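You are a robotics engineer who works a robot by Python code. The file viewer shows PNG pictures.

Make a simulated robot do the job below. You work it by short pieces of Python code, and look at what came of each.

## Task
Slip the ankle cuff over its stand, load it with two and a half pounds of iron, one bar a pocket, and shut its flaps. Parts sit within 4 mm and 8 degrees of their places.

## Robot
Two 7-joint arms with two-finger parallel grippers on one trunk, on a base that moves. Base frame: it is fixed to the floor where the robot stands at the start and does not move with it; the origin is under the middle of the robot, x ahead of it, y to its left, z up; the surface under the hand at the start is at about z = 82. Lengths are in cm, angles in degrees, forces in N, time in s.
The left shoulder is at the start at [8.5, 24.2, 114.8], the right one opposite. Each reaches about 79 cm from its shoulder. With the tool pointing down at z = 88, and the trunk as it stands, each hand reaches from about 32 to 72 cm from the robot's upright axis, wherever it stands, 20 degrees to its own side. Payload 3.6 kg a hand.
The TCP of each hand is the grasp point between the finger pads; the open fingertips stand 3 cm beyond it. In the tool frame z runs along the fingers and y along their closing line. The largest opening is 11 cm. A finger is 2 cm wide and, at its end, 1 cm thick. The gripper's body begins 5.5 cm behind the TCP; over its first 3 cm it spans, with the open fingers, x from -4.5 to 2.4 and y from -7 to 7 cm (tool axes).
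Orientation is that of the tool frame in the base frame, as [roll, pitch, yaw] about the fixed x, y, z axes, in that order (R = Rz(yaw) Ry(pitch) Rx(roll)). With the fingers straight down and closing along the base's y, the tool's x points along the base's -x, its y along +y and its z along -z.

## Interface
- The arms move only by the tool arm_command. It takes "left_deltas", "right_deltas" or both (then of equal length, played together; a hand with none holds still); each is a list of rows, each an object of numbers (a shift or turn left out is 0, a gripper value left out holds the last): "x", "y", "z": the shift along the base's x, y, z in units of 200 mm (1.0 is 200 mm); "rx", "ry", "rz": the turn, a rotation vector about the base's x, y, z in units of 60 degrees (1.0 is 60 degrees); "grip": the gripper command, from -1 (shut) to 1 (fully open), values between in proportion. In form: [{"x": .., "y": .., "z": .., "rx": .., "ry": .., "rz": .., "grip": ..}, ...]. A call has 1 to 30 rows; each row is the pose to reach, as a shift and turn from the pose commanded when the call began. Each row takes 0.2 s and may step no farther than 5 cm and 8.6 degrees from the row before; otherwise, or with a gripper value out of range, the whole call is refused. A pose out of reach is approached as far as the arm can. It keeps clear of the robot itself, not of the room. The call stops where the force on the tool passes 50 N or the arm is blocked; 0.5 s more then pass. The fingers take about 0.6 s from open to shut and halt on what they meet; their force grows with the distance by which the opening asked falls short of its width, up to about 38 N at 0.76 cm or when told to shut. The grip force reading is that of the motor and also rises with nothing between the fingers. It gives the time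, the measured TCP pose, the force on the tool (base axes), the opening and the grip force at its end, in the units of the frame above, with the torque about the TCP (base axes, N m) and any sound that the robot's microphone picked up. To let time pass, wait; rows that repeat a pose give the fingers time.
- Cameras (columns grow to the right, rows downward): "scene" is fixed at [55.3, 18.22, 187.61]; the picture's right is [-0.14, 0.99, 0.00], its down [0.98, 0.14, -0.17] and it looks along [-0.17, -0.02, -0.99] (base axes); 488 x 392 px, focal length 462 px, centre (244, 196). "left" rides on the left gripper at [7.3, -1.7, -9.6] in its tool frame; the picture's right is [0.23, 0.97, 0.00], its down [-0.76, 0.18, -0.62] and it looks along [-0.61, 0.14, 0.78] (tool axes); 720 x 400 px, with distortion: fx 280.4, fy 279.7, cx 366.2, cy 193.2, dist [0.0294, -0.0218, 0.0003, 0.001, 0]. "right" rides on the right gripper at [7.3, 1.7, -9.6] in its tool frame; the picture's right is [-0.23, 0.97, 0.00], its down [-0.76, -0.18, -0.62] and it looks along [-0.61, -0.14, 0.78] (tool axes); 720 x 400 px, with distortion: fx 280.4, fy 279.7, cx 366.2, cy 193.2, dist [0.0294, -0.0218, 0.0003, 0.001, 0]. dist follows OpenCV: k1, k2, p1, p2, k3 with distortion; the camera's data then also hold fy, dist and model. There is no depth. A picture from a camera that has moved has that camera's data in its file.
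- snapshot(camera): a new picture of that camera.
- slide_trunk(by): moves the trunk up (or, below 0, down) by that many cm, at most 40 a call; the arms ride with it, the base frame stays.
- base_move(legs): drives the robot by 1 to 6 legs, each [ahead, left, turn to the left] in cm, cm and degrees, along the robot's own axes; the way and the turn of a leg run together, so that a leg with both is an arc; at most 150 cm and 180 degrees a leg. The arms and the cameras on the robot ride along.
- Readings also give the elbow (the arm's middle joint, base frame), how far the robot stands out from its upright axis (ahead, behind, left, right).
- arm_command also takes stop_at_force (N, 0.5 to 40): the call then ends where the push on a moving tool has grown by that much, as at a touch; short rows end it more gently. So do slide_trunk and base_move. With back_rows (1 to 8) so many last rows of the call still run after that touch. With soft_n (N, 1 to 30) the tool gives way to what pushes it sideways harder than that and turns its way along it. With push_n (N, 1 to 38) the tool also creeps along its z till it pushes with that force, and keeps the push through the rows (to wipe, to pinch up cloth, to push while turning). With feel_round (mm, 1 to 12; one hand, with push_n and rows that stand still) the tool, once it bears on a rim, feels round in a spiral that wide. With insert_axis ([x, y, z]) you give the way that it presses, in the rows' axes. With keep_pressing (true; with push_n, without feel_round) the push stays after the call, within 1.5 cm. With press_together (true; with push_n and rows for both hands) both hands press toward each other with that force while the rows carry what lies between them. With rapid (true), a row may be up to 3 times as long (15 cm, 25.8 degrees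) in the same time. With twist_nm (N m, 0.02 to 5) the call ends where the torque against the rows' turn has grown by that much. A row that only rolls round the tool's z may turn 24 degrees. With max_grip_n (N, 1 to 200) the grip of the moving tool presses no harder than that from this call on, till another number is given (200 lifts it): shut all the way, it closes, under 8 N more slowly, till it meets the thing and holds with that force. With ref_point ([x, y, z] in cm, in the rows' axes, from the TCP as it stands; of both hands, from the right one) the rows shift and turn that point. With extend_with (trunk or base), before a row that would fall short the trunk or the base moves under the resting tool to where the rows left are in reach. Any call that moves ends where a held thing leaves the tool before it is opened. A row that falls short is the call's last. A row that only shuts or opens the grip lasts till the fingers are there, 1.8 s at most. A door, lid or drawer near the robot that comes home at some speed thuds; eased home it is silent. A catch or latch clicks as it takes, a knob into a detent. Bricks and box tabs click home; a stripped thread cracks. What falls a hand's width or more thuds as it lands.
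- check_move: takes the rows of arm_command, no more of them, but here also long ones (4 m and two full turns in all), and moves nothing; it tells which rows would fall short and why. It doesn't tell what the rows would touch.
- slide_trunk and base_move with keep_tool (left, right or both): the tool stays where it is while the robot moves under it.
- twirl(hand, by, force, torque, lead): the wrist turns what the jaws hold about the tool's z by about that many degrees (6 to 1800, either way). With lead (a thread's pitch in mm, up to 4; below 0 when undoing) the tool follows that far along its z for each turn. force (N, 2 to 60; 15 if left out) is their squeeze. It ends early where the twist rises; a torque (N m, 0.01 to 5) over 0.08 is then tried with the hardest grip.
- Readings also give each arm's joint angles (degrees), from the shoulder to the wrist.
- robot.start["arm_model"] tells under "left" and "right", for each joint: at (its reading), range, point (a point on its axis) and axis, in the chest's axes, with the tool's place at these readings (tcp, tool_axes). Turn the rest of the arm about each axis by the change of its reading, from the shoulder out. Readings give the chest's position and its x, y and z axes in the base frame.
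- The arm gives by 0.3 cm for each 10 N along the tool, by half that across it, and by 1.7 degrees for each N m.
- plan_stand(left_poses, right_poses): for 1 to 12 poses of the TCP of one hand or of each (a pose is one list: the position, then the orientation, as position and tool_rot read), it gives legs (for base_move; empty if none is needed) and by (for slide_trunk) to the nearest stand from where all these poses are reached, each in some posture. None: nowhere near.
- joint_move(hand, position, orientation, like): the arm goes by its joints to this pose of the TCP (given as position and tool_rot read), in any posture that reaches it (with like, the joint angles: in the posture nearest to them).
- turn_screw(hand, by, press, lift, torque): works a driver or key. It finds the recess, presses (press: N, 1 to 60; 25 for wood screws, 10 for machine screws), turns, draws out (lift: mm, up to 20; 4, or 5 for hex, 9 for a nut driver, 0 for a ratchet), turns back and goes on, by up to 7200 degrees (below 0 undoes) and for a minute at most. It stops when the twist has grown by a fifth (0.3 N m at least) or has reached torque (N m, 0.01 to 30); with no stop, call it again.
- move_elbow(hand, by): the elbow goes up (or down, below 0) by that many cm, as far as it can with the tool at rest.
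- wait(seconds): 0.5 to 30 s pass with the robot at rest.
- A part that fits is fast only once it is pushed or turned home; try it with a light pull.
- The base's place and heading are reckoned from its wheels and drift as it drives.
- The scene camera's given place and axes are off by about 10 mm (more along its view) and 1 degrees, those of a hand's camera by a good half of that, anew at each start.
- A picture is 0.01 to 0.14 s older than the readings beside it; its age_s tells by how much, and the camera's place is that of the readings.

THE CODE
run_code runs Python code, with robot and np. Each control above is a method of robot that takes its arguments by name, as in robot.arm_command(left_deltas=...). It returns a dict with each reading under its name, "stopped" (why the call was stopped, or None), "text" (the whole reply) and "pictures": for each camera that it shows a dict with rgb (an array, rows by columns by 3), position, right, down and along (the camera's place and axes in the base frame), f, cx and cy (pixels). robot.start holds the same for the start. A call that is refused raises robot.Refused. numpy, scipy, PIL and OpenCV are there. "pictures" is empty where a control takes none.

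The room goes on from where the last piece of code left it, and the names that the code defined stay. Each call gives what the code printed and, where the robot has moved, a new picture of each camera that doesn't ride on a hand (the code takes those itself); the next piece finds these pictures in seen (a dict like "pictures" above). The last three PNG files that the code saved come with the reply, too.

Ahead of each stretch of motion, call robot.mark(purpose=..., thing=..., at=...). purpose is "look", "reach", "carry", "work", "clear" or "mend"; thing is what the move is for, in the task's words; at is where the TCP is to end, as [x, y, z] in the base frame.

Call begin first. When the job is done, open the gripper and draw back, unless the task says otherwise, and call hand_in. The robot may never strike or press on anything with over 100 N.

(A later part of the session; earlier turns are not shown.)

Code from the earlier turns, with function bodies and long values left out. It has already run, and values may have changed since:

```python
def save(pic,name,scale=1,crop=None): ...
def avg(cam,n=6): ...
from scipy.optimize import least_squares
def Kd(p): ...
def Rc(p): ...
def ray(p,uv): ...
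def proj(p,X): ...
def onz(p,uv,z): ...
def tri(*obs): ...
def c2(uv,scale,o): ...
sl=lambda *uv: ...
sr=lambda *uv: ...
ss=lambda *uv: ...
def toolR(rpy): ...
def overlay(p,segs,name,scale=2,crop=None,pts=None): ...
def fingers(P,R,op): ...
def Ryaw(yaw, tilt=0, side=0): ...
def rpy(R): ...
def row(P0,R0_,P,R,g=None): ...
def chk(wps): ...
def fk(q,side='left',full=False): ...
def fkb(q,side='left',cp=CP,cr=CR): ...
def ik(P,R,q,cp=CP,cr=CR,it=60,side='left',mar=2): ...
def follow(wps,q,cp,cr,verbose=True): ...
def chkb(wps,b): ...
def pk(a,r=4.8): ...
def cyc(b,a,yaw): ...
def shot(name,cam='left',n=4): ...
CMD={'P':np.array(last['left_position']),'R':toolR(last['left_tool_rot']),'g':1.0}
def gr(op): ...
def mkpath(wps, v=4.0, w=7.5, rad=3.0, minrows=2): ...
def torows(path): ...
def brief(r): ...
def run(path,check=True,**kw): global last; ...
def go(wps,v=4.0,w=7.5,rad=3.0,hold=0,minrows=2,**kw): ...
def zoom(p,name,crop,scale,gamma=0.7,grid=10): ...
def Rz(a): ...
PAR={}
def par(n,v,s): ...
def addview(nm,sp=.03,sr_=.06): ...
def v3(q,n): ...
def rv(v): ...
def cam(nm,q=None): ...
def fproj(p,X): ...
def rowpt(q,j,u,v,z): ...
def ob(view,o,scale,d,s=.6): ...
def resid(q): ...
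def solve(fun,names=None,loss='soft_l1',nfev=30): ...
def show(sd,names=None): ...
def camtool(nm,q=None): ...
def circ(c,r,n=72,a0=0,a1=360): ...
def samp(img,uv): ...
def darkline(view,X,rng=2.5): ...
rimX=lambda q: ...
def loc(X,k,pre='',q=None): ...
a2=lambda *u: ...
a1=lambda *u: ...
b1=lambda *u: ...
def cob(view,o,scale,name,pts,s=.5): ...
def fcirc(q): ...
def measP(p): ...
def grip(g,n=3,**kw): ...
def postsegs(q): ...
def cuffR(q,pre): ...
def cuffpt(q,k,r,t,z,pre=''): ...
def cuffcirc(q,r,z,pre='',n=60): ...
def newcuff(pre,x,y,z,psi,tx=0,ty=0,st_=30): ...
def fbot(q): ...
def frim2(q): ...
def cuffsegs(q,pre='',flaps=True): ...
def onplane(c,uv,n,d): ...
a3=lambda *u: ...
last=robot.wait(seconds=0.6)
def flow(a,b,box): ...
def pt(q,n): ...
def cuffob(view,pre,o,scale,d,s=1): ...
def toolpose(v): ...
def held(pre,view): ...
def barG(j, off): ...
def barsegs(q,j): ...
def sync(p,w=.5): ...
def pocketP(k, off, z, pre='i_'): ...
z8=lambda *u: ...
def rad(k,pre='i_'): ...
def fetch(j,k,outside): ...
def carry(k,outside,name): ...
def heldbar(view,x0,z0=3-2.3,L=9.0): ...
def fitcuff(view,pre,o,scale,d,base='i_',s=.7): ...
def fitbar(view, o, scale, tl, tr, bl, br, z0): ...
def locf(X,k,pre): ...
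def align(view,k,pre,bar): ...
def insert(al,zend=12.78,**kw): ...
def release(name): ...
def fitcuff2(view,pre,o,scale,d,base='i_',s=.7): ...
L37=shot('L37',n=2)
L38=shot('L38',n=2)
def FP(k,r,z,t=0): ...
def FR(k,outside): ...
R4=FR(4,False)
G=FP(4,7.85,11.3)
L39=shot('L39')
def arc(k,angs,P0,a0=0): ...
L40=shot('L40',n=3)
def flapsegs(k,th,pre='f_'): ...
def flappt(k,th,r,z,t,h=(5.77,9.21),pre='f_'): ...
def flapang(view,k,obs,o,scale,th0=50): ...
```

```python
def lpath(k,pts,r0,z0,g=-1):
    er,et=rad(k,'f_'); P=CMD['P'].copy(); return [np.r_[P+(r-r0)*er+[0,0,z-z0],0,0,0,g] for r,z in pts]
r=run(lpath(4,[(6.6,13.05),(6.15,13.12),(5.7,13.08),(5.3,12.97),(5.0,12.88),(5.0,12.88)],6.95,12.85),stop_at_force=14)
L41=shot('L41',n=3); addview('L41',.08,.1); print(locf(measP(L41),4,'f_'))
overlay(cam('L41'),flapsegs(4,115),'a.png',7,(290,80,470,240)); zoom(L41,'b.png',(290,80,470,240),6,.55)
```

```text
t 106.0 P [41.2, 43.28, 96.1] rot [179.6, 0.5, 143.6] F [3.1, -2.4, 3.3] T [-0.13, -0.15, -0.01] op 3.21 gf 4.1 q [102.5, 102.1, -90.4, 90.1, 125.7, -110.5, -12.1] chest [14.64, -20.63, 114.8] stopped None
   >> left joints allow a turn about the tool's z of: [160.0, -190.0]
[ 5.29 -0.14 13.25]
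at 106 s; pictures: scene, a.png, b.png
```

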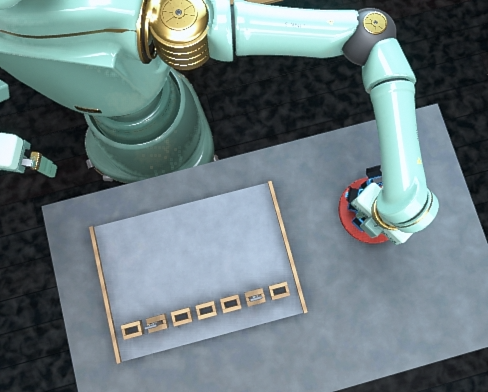

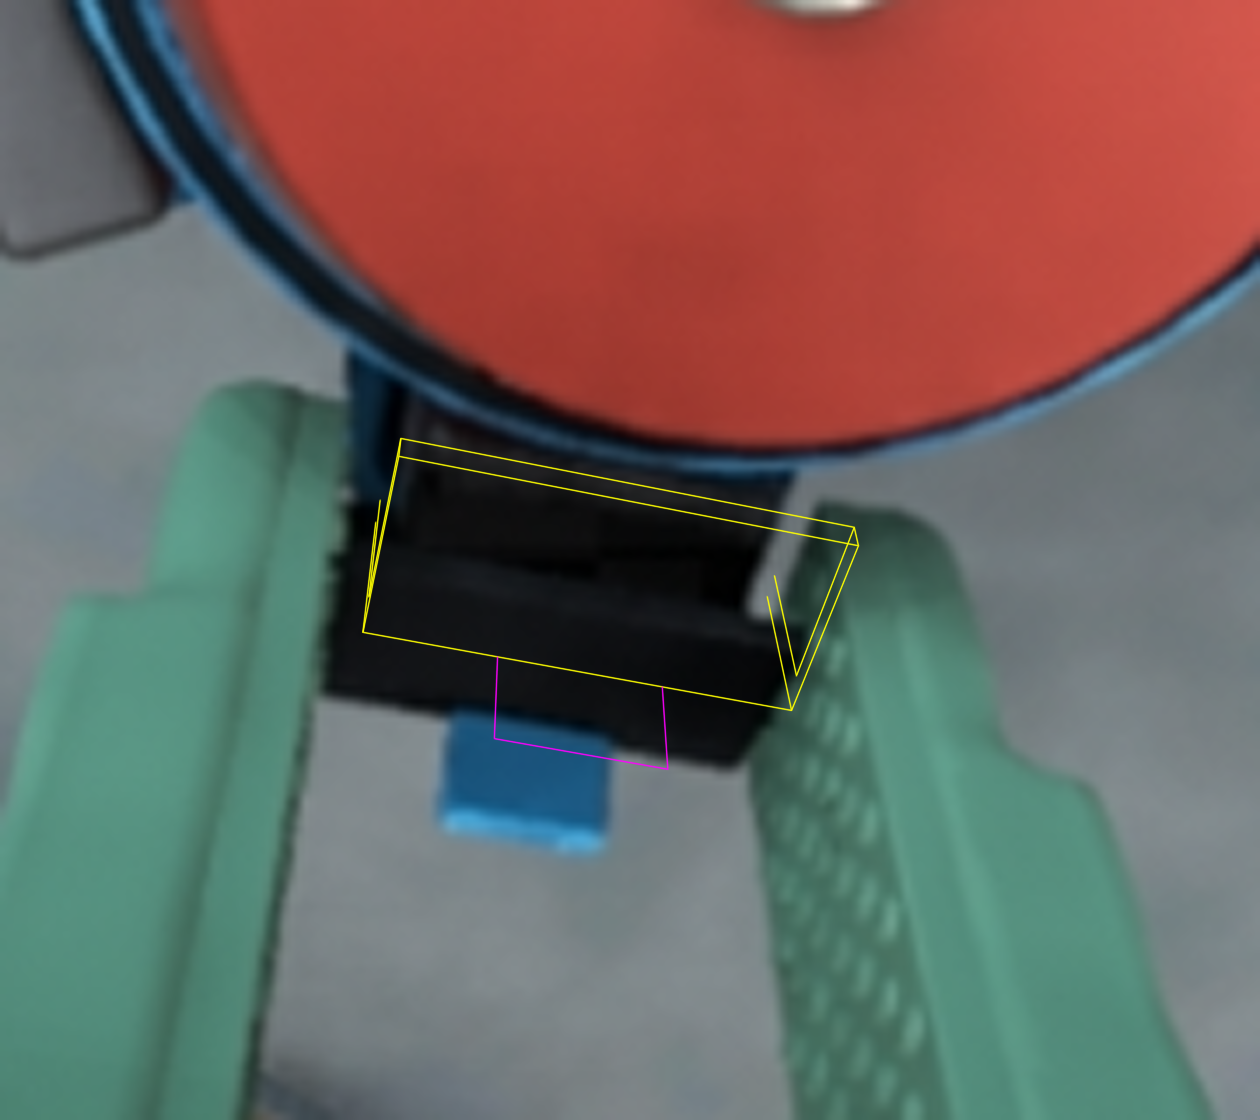

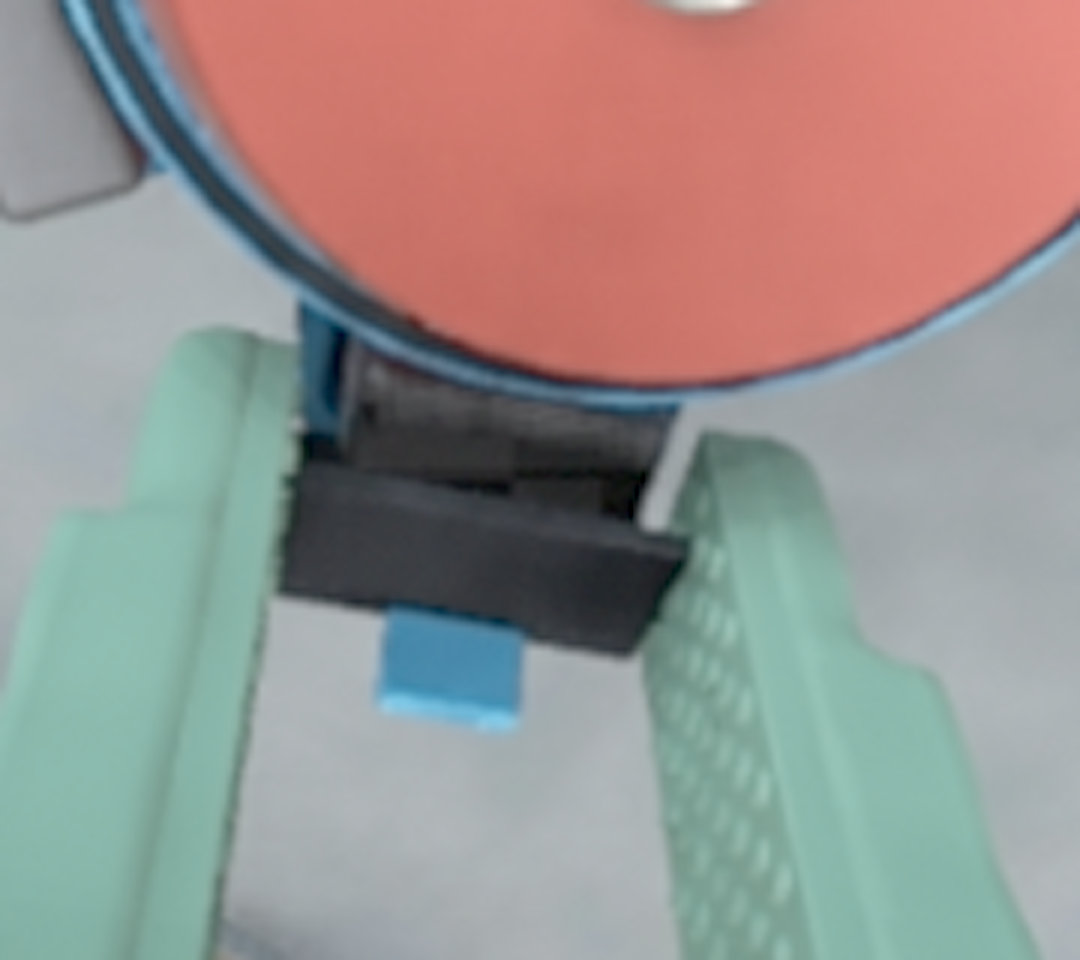

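```python
x=flapang('L41',4,[((7.96,9.82,-1.56,1),(345,556)),((7.96,9.82,1.56,1),(803,648)),((8.12,8.2,-.6,1),(440,822)),((8.12,8.2,.6,1),(607,850)),((7.26,8.52,-1.56,1),(322,692)),((7.26,8.52,1.56,1),(735,771)),((5.81,9.3,-1.56,1),(352,505))],(290,80),7,90)
print(L41['P'],L41['position'],toolpose('L41')[0], last['text'])
```

```text
angle, dr, dt, dz [98.68  0.08 -0.22  0.11] [-0.17  1.5   0.26  0.64  0.2  -1.27  0.51 -1.14 -0.47 -0.22  0.79 -0.8  -0.63  1.    0.52 -1.49  0.7 ]
[41.2  43.28 96.1 ] [ 34.24  46.13 105.56] [41.21 43.13 96.03] clock: 106.0
left_position: [41.2, 43.28, 96.1]
left_tool_rot: [179.6, 0.5, 143.6]
left_contact_force: [3.1, -2.4, 3.3]
left_torque: [-0.13, -0.15, -0.01]
left_opening: 3.21
left_gripper_force: 4.1
left_joint angles: [102.5, 102.1, -90.4, 90.1, 125.7, -110.5, -12.1]
left_elbow: [13.47, 34.77, 114.54]
right_position: [42.8, -21.32, 112.47]
right_tool_rot: [179.9, -0.1, 179.6]
right_contact_force: [-0.1, -0.7, -0.3]
right_torque: [-0.03, 0.01, 0.02]
right_opening: 10.98
right_gripper_force: 0.1
right_joint angles: [128.9, 14.6, -85.3, 110.0, -96.4, 111.4, -119.4]
right_elbow: [43.43, -49.98, 129.58]
left joints allow a turn about the tool's z of: [160.0, -190.0]
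trunk travel left (down, up): [-26.6, 49.7]
robot x, y, heading: [8.15, -20.93, -0.4]
stands out: [43.0, 31.4, 70.0, 34.7]
chest position: [14.64, -20.63, 114.8]
chest axes: [[0.9827, -0.0077, -0.185], [0.0079, 1.0, 0.0002], [0.185, -0.0017, 0.9827]]
at 106 s; pictures: none, as the robot has not moved
```

```python
r=run(lpath(4,[(4.82,12.72),(4.65,12.48),(4.65,12.48)],5.0,12.88),stop_at_force=10)
L42=shot('L42',n=3); addview('L42',.08,.1); print(locf(measP(L42),4,'f_'))
overlay(cam('L42'),flapsegs(4,115),'a.png',7,(290,80,470,240)); zoom(L42,'b.png',(290,80,470,240),6,.55)
```

```text
t 106.8 P [40.9, 43.47, 95.64] rot [179.6, 0.5, 143.6] F [3.2, 0.2, 7.0] T [-0.09, -0.08, -0.03] op 3.21 gf 4.3 q [102.3, 102.5, -90.9, 90.2, 125.1, -109.7, -13.0] chest [14.59, -20.63, 114.8] stopped None
   >> left joints allow a turn about the tool's z of: [160.0, -190.0]
[ 4.89 -0.09 12.83]
at 107 s; pictures: scene, a.png, b.png
```

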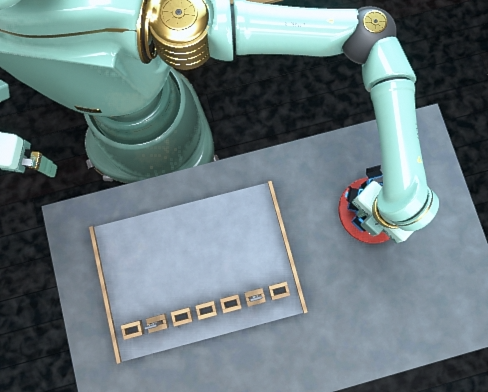

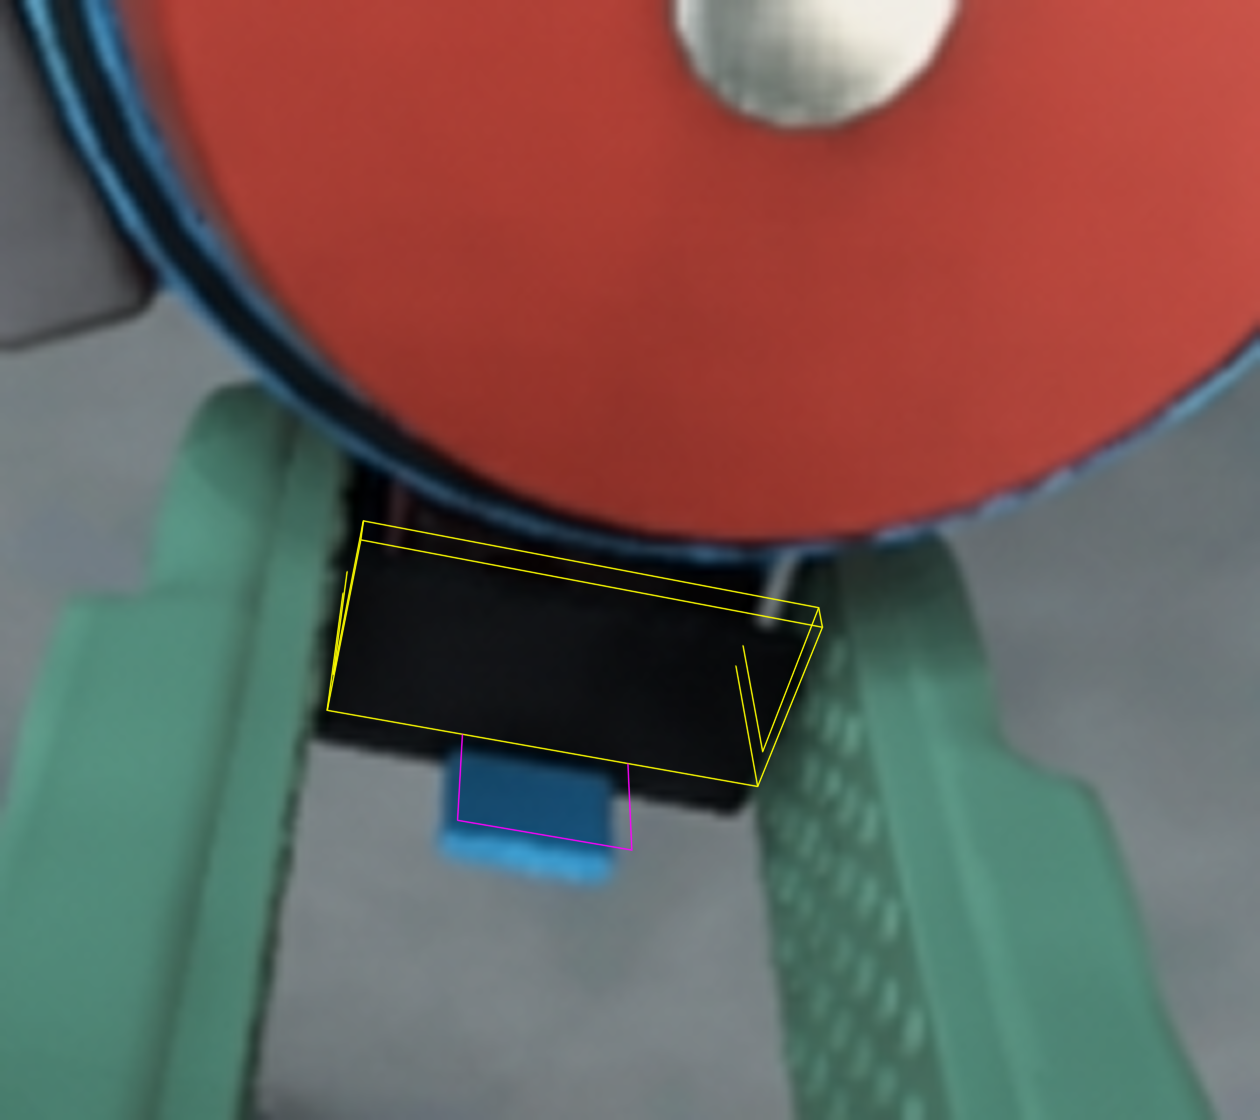

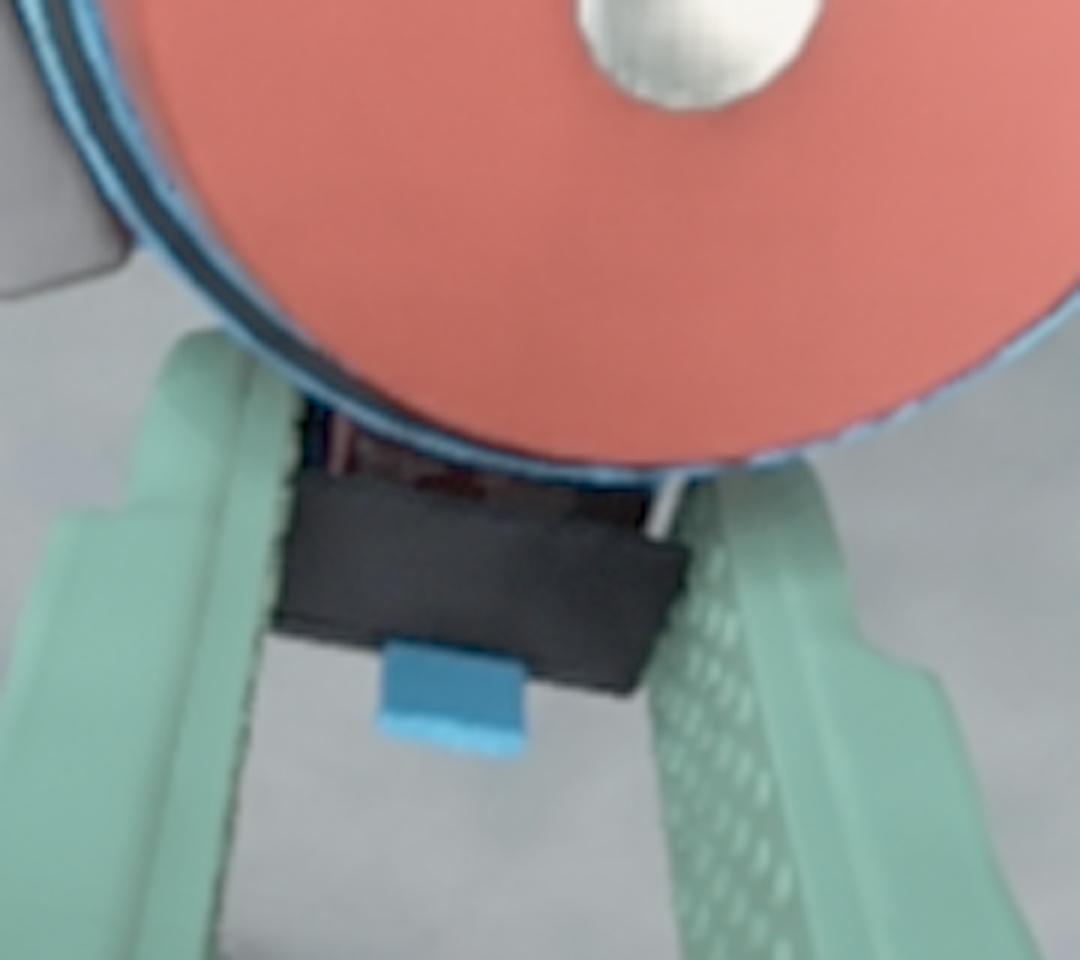

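```python
x=flapang('L42',4,[((7.96,9.82,-1.56,1),(347,558)),((7.96,9.82,1.56,1),(805,643)),((8.12,8.2,-.6,1),(440,845)),((8.12,8.2,.6,1),(612,877)),((7.26,8.52,-1.56,1),(315,738)),((7.26,8.52,1.56,1),(740,812))],(290,80),7,110)
robot.mark(purpose='clear',thing='flap',at=FP(4,5.1,13.1).tolist())
r=run(lpath(4,[(4.9,12.8)],4.65,12.48,gr(4.0)),check=False)
L43=shot('L43',n=3); addview('L43',.08,.1); print(locf(measP(L43),4,'f_'))
overlay(cam('L43'),flapsegs(4,115),'a.png',7,(290,80,470,240)); zoom(L43,'b.png',(290,80,470,240),6,.55)
```

```text
angle, dr, dt, dz [114.76   0.12  -0.09   0.15] [-0.71  1.28  0.15  1.55  0.36 -1.24  0.9  -1.55 -0.76 -0.36  0.31 -0.11  0.83 -0.57  1.01]
t 107.6 P [41.12, 43.4, 95.64] rot [-180.0, 0.0, 144.0] F [0.3, 0.0, -0.5] T [0.05, -0.01, -0.01] op 3.97 gf 0.1 q [101.9, 102.0, -90.6, 90.0, 125.4, -110.3, -11.8] chest [14.61, -20.58, 114.79] stopped None
   >> left joints allow a turn about the tool's z of: [160.0, -190.0]
   >> heard: click
[ 5.09 -0.03 12.78]
at 108 s; pictures: scene, a.png, b.png
```

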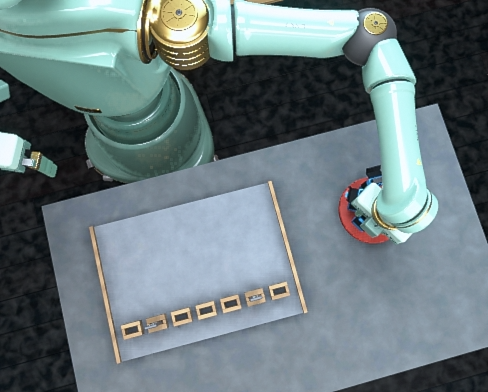

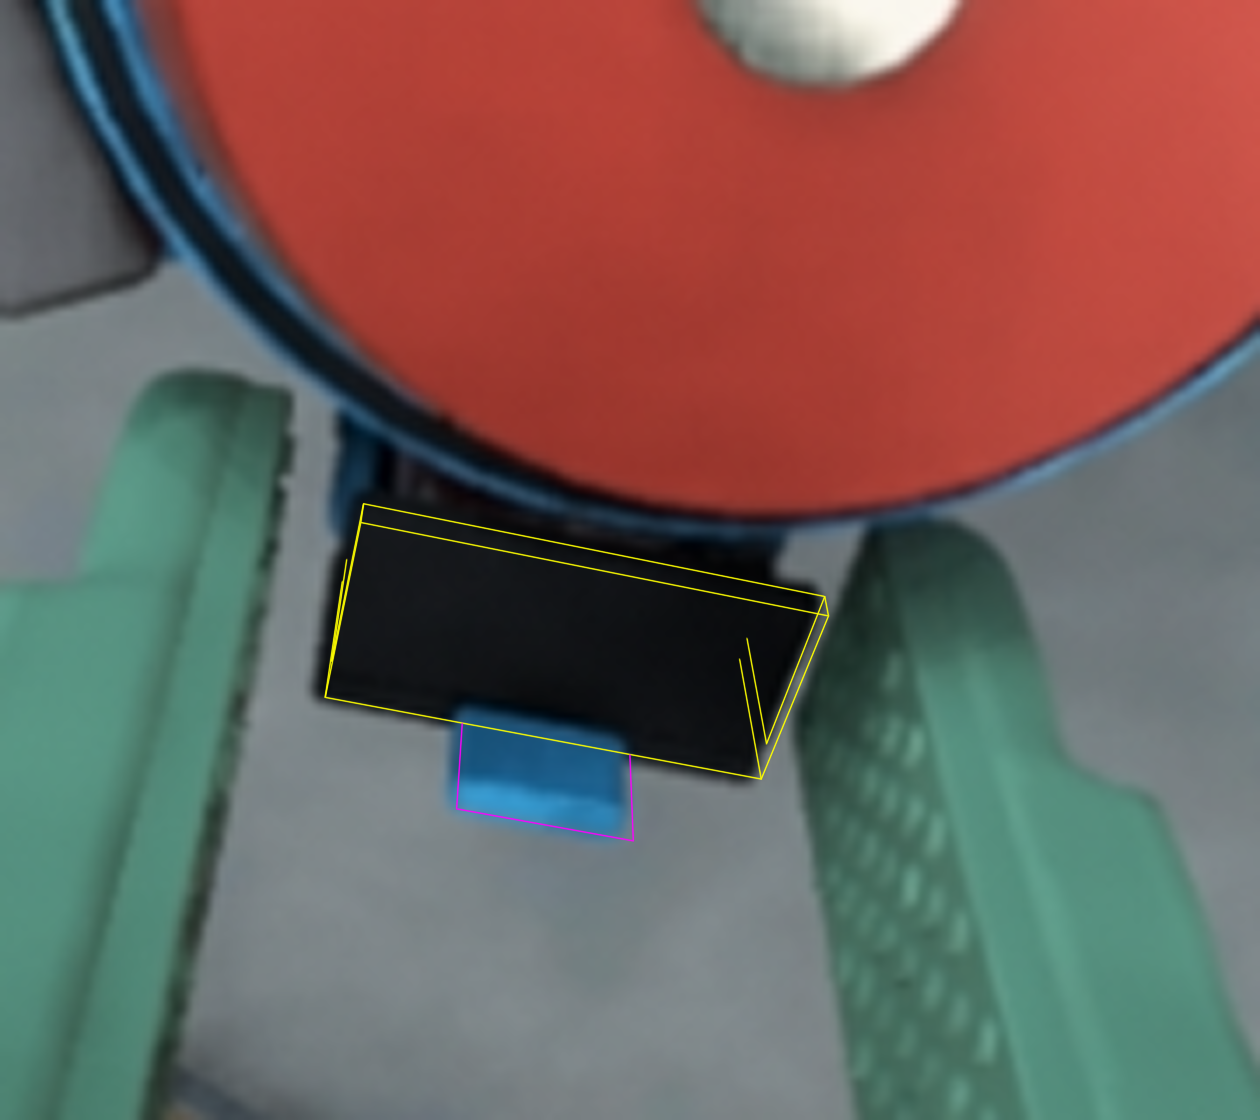

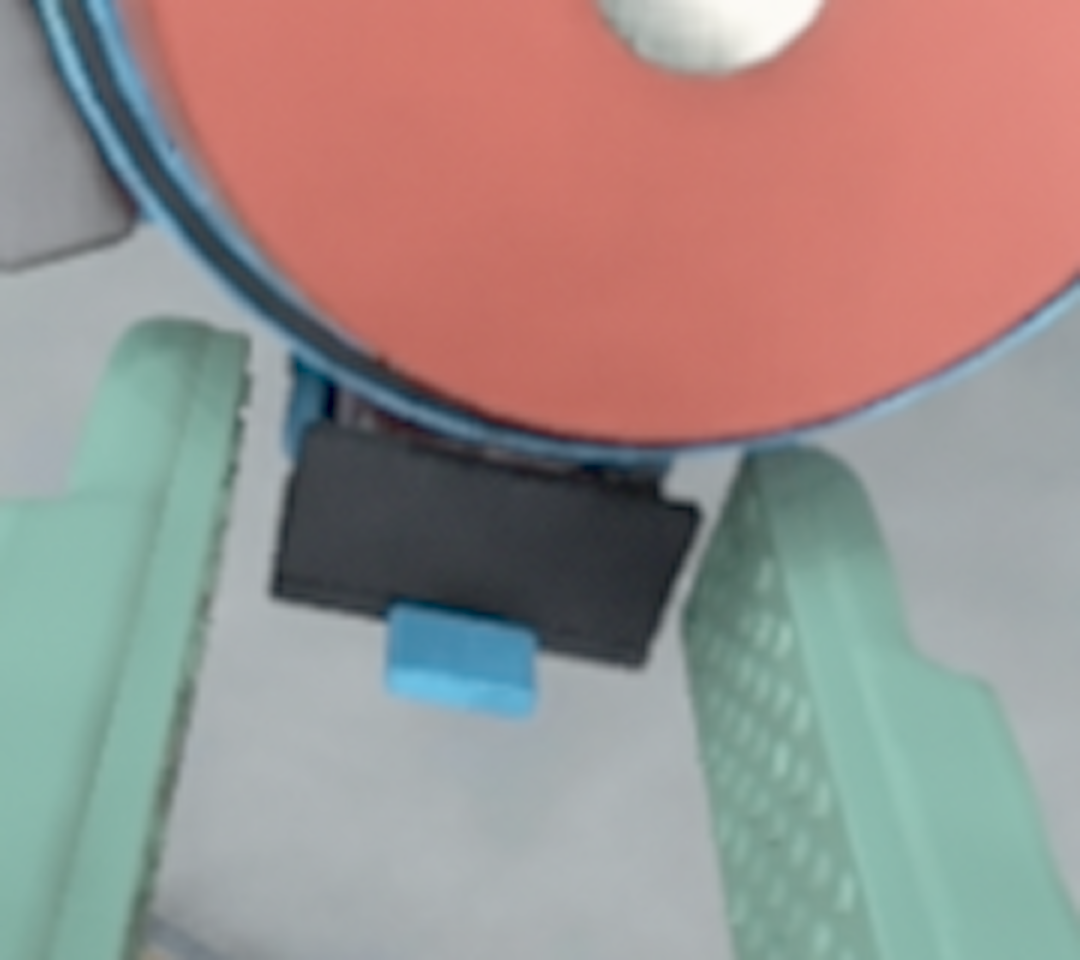

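```python
def toflap(kprev,k,outside,name,mid=None):
    Rn=FR(k,outside); G=FP(k,8.05,11.2); P=CMD['P'].copy()
    robot.mark(purpose='reach',thing='flap',at=G.tolist())
    zt=PAR['f_cz']+17.3
    w=[((P[0],P[1],zt),CMD['R'],gr(4.0))]
    if mid is not None: w.append(mid)
    w+=[((G[0],G[1],zt),Rn,gr(4.3)),(G,Rn,gr(4.3))]
    go(w,v=2.6,rad=1.8); print(last['left_elbow'])
    p=shot(name,n=3); addview(name,.08,.1); print(locf(measP(p),k,'f_'))
    sg=[]
    for kk in ((k-1),k,(k+1)):
        if 0<=kk<=4: sg+=flapsegs(kk,115 if kk in SHUT else 0)
    overlay(cam(name),sg,'a.png',4,(200,20,560,290)); return p
SHUT={4}
CMD['P']=measP(L43); CMD['R']=L43['R']
L44=toflap(4,1,True,'L44')
```

```text
t 110.2 P [30.57, 51.15, 93.93] rot [179.8, 0.2, 143.8] F [-0.4, 0.3, 0.5] T [0.02, 0.03, 0.01] op 4.26 gf 0.0 q [109.7, 113.3, -96.3, 80.7, 122.3, -111.1, -32.0] chest [14.64, -20.57, 114.66] stopped None
   >> left joints allow a turn about the tool's z of: [160.0, -220.0]
[7.62, 33.39, 112.51]
[ 8.   -0.01 11.17]
at 110 s; pictures: scene, a.png
```

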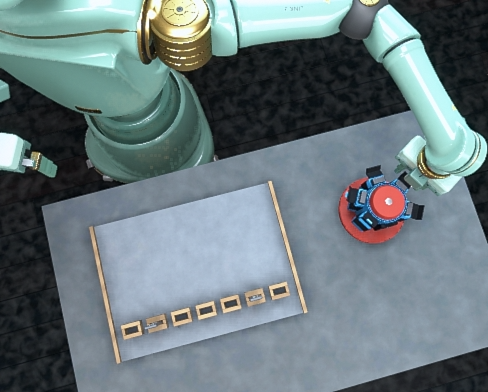

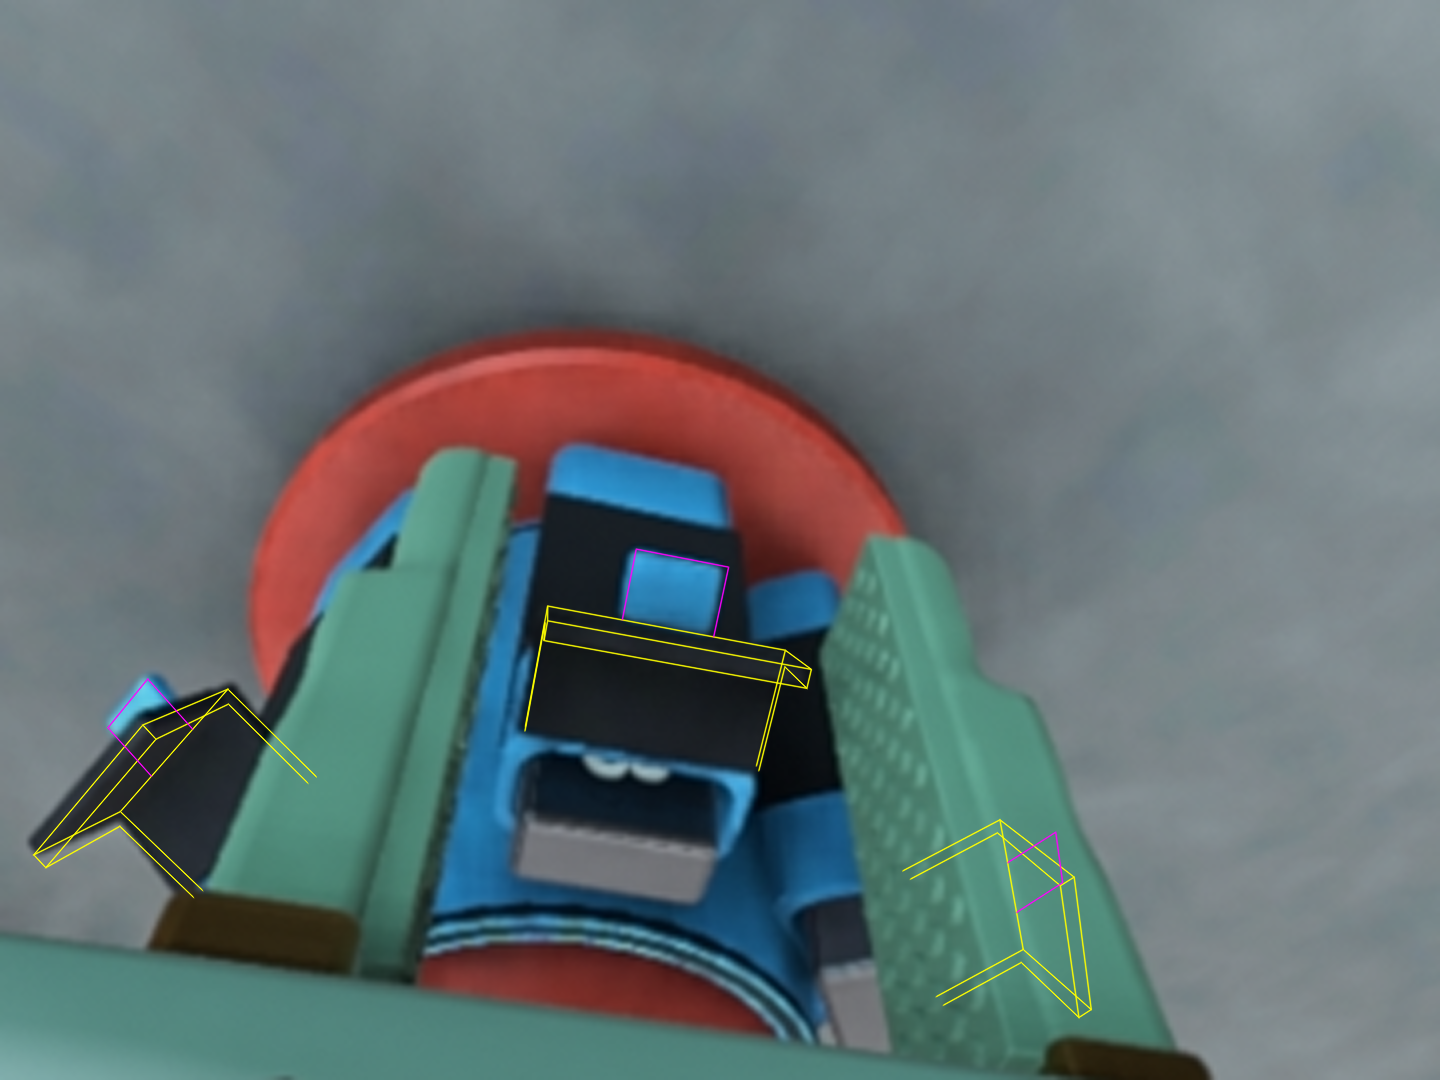

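```python
SW=[(8.03,11.47),(7.92,11.87),(7.70,12.27),(7.38,12.62),(6.95,12.92),(6.45,13.08),(5.95,13.08),(5.5,12.97),(5.12,12.8),(4.85,12.6),(4.85,12.6)]
def swing(k,name,r0=8.05,z0=11.2):
    robot.mark(purpose='work',thing='flap',at=FP(k,5.0,12.75).tolist())
    grip(-1,1,max_grip_n=4); assert 2.9<last['left_opening']<3.4
    r=run(lpath(k,SW,r0,z0),stop_at_force=14)
    p=shot(name,n=2); addview(name,.08,.1); print(locf(measP(p),k,'f_'))
    overlay(cam(name),flapsegs(k,115),'b.png',5,(290,100,470,260))
    if r['stopped']: return p
    robot.mark(purpose='clear',thing='flap',at=FP(k,5.15,12.95).tolist())
    run(lpath(k,[(5.1,12.9)],4.85,12.6,gr(4.0)),check=False)
    p=shot(name+'r',n=2); addview(name+'r',.08,.1); print(locf(measP(p),k,'f_'))
    overlay(cam(name+'r'),flapsegs(k,115),'c.png',5,(290,100,470,260)); return p
L45=swing(1,'L45')
```

```text
t 111.4 P [30.54, 51.27, 94.07] rot [179.9, 0.2, 143.8] F [-0.6, -0.2, 0.6] T [0.01, 0.0, -0.05] op 3.19 gf 7.2 q [109.5, 113.1, -96.2, 80.4, 122.4, -111.3, -32.2] chest [14.6, -20.59, 114.67] stopped None
   >> left joints allow a turn about the tool's z of: [160.0, -220.0]
t 112.7 P [30.46, 51.17, 94.61] rot [179.9, -0.3, 143.7] F [-2.0, 2.3, 4.0] T [-0.04, 0.01, 0.03] op 3.16 gf 4.5 q [108.3, 113.0, -94.6, 80.8, 122.9, -112.3, -31.2] chest [14.51, -20.57, 114.72] stopped stopped in row 4 (left hand): the force on the tool changed by as much as was asked; the commanded pose now lies on the row's line, as far along as the tool got
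   >> left joints allow a turn about the tool's z of: [150.0, -240.0]
   >> stopped in row 4 (left hand): the force on the tool changed by as much as was asked; the commanded pose now lies on the row's line, as far along as the tool got
[ 8.06  0.04 11.77]
at 113 s; pictures: scene, b.png
```

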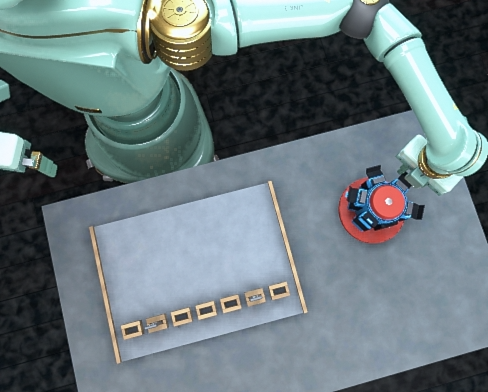

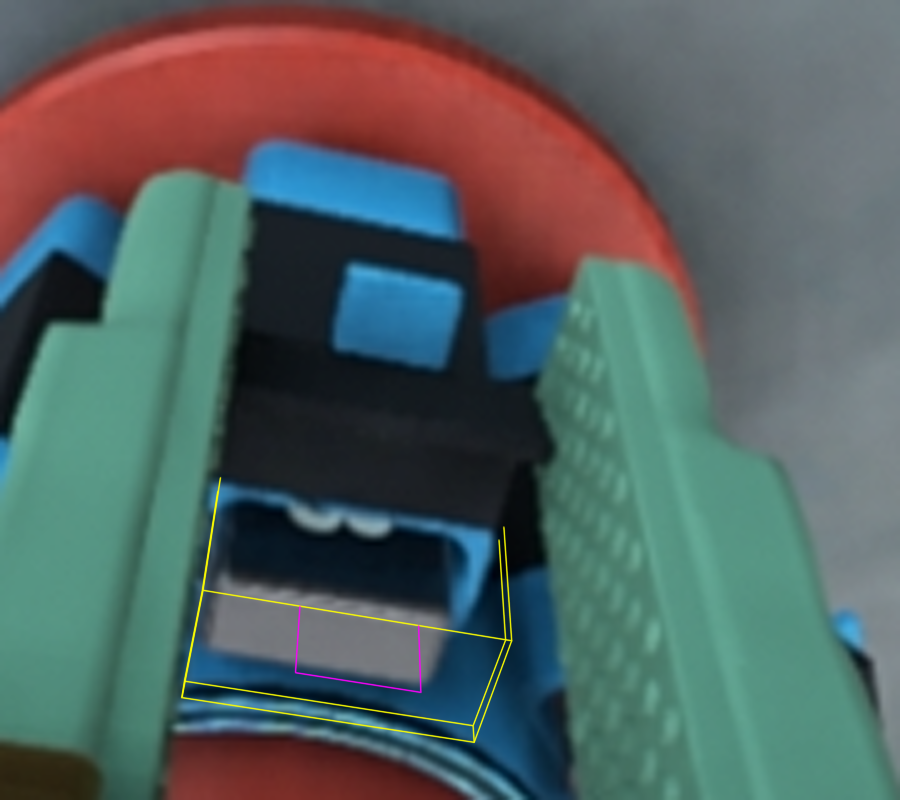

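```python
robot.mark(purpose='work',thing='flap',at=FP(1,5.0,12.75).tolist())
SW2=[(7.88,12.0),(7.68,12.35),(7.38,12.68),(6.95,12.95),(6.45,13.1),(5.95,13.08),(5.5,12.97),(5.12,12.8),(4.85,12.6),(4.85,12.6)]
r=run(lpath(1,SW2,7.98,11.68),stop_at_force=18,max_grip_n=3)
L46=shot('L46',n=2); addview('L46',.08,.1); print(locf(measP(L46),1,'f_'))
overlay(cam('L46'),flapsegs(1,115),'b.png',6,(290,100,470,260))
```

```text
t 115.0 P [32.93, 49.24, 95.53] rot [180.0, -0.8, 143.5] F [-4.5, 0.3, 5.3] T [-0.01, 0.17, -0.01] op 3.16 gf 5.0 q [105.6, 110.9, -92.1, 84.3, 124.6, -113.3, -25.4] chest [14.5, -20.6, 114.71] stopped None
   >> left joints allow a turn about the tool's z of: [170.0, -210.0]
[ 4.89  0.18 12.73]
at 115 s; pictures: scene, b.png
```

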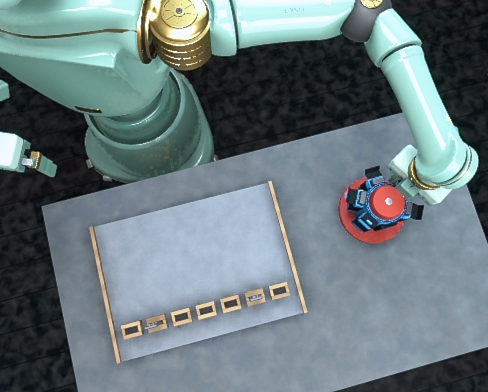

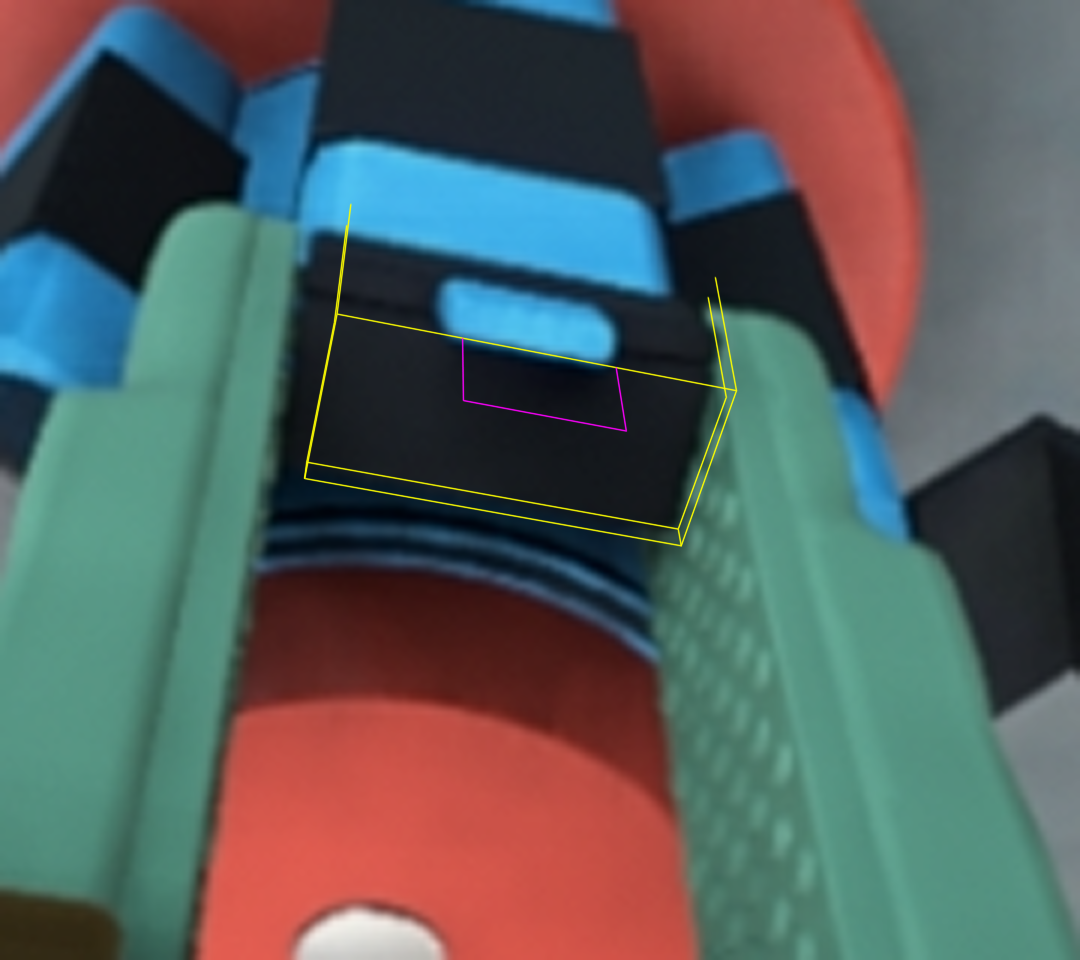

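```python
robot.mark(purpose='clear',thing='flap',at=FP(1,5.05,12.95).tolist())
run(lpath(1,[(5.0,12.85)],4.85,12.6,gr(4.2)),check=False)
L47=shot('L47',n=3); addview('L47',.08,.1); print(locf(measP(L47),1,'f_')); S47=shot('S47','scene')
overlay(cam('L47'),flapsegs(1,115)+flapsegs(0,0)+flapsegs(2,0),'b.png',4,(170,50,570,300)); overlay(cam('S47'),cuffsegs(PAR,'f_'),'c.png',9,(330,145,450,255))
```

```text
t 115.7 P [32.81, 49.34, 95.62] rot [179.7, -0.4, 143.6] F [-0.3, 0.1, -0.4] T [0.03, -0.02, 0.03] op 4.21 gf 0.1 q [105.8, 111.4, -92.0, 84.6, 124.4, -112.9, -25.9] chest [14.72, -20.61, 114.69] stopped None
   >> left joints allow a turn about the tool's z of: [170.0, -210.0]
[ 5.05  0.12 12.81]
at 116 s; pictures: scene, b.png, c.png
```

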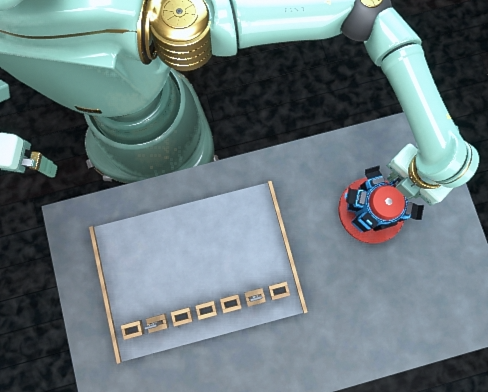

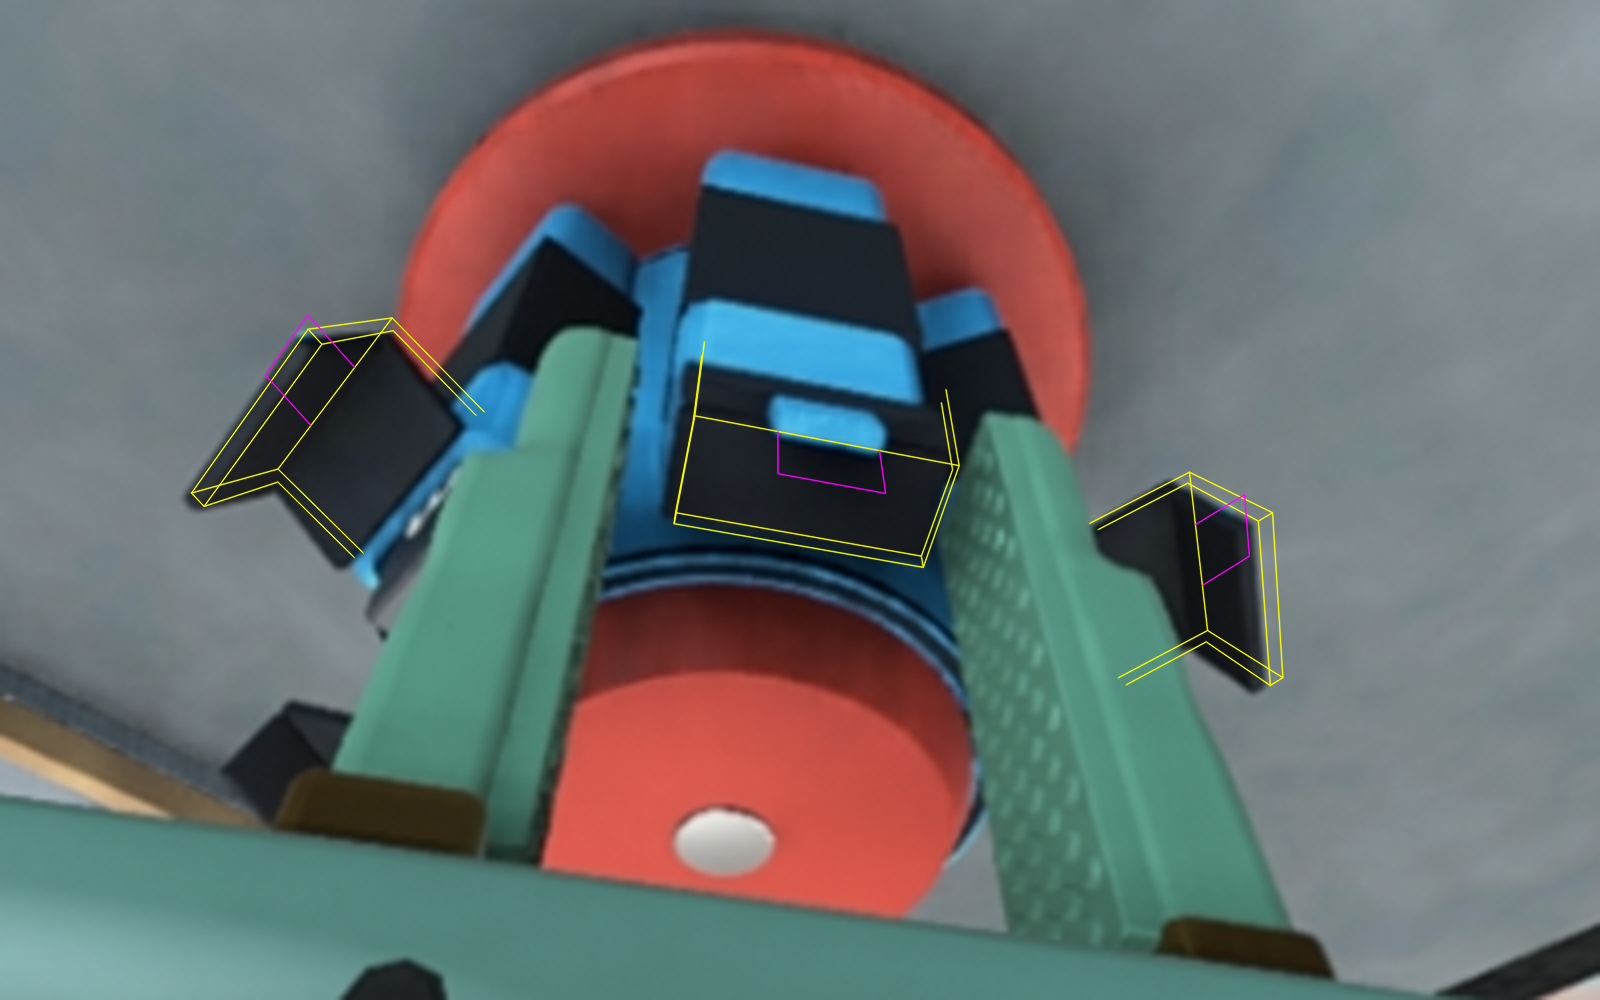

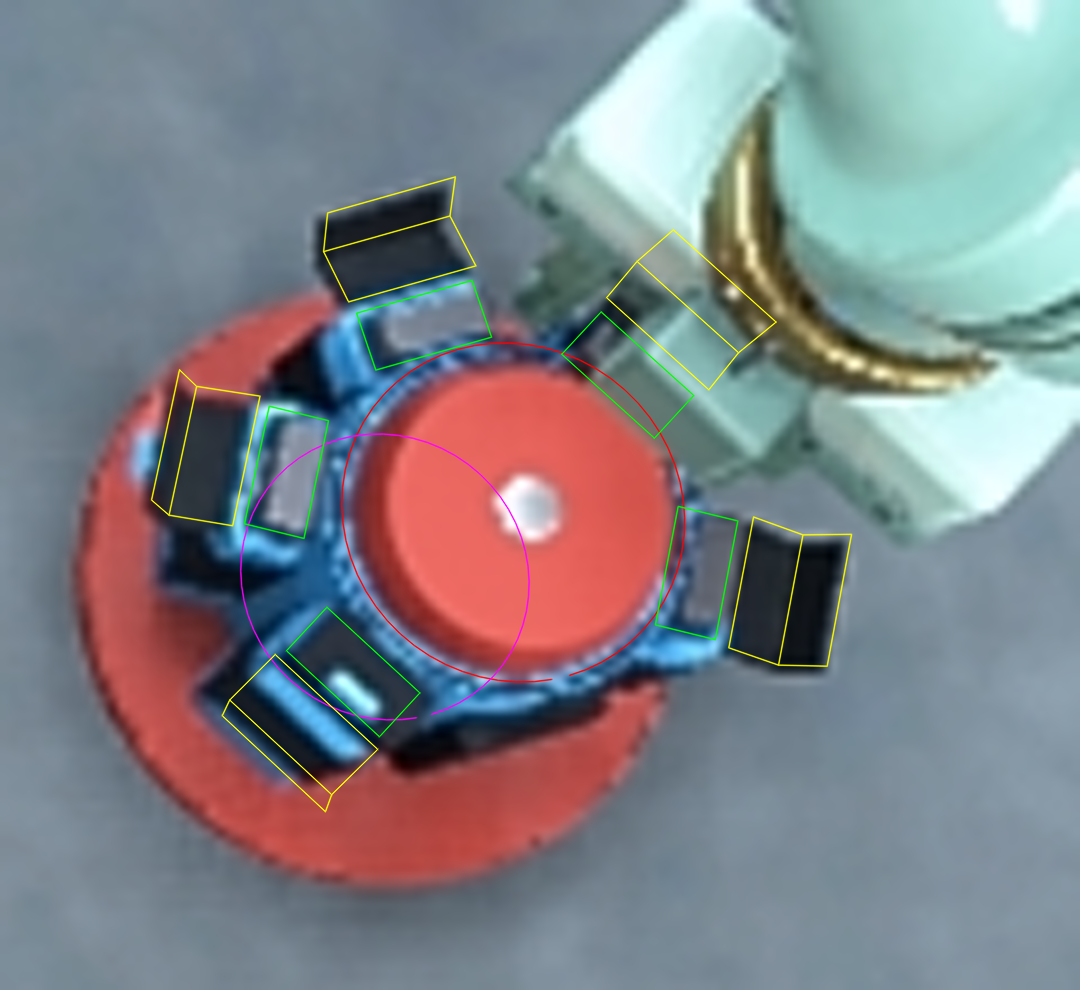

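```python
def press(k,name,r0,z0,g0):
    robot.mark(purpose='work',thing='flap',at=FP(k,5.3,13.95).tolist())
    er,et=rad(k,'f_'); P=CMD['P'].copy(); f=lambda r,z,op:np.r_[P+(r-r0)*er+[0,0,z-z0],0,0,0,gr(op)]
    run([f(5.2,14.0,g0),f(5.3,14.9,g0),f(5.3,14.9,2.0),f(5.3,14.9,2.0)],max_grip_n=200)
    P=CMD['P'].copy(); r0,z0=5.3,14.9
    r=run([f(5.3,z,2.0) for z in(14.6,14.35,14.15,13.95,13.75)],stop_at_force=4)
    p=shot(name,n=3); addview(name,.08,.1); print(locf(measP(p),k,'f_'))
    overlay(cam(name),flapsegs(k,115),'b.png',6,(290,70,470,230)); return p
L48=press(1,'L48',5.05,12.81,4.2)
```

```text
t 117.2 P [32.65, 49.6, 97.54] rot [179.7, -0.5, 143.6] F [0.4, 0.3, -0.6] T [0.04, -0.01, 0.01] op 1.96 gf 0.0 q [103.3, 111.5, -85.9, 84.3, 127.9, -118.2, -23.5] chest [14.77, -20.52, 114.14] stopped None
   >> left joints allow a turn about the tool's z of: [170.0, -210.0]
t 118.3 P [32.7, 49.65, 97.38] rot [179.7, -0.4, 143.6] F [-0.4, 0.2, 0.2] T [-0.03, 0.01, -0.02] op 1.96 gf 0.3 q [103.1, 111.4, -86.0, 84.1, 127.7, -117.8, -23.8] chest [14.79, -20.53, 114.14] stopped stopped in row 3 (left hand): the force on the tool changed by as much as was asked; the commanded pose now lies on the row's line, as far along as the tool got
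   >> left joints allow a turn about the tool's z of: [170.0, -240.0]
   >> stopped in row 3 (left hand): the force on the tool changed by as much as was asked; the commanded pose now lies on the row's line, as far along as the tool got
[ 5.3   0.   14.63]
at 118 s; pictures: scene, b.png
```

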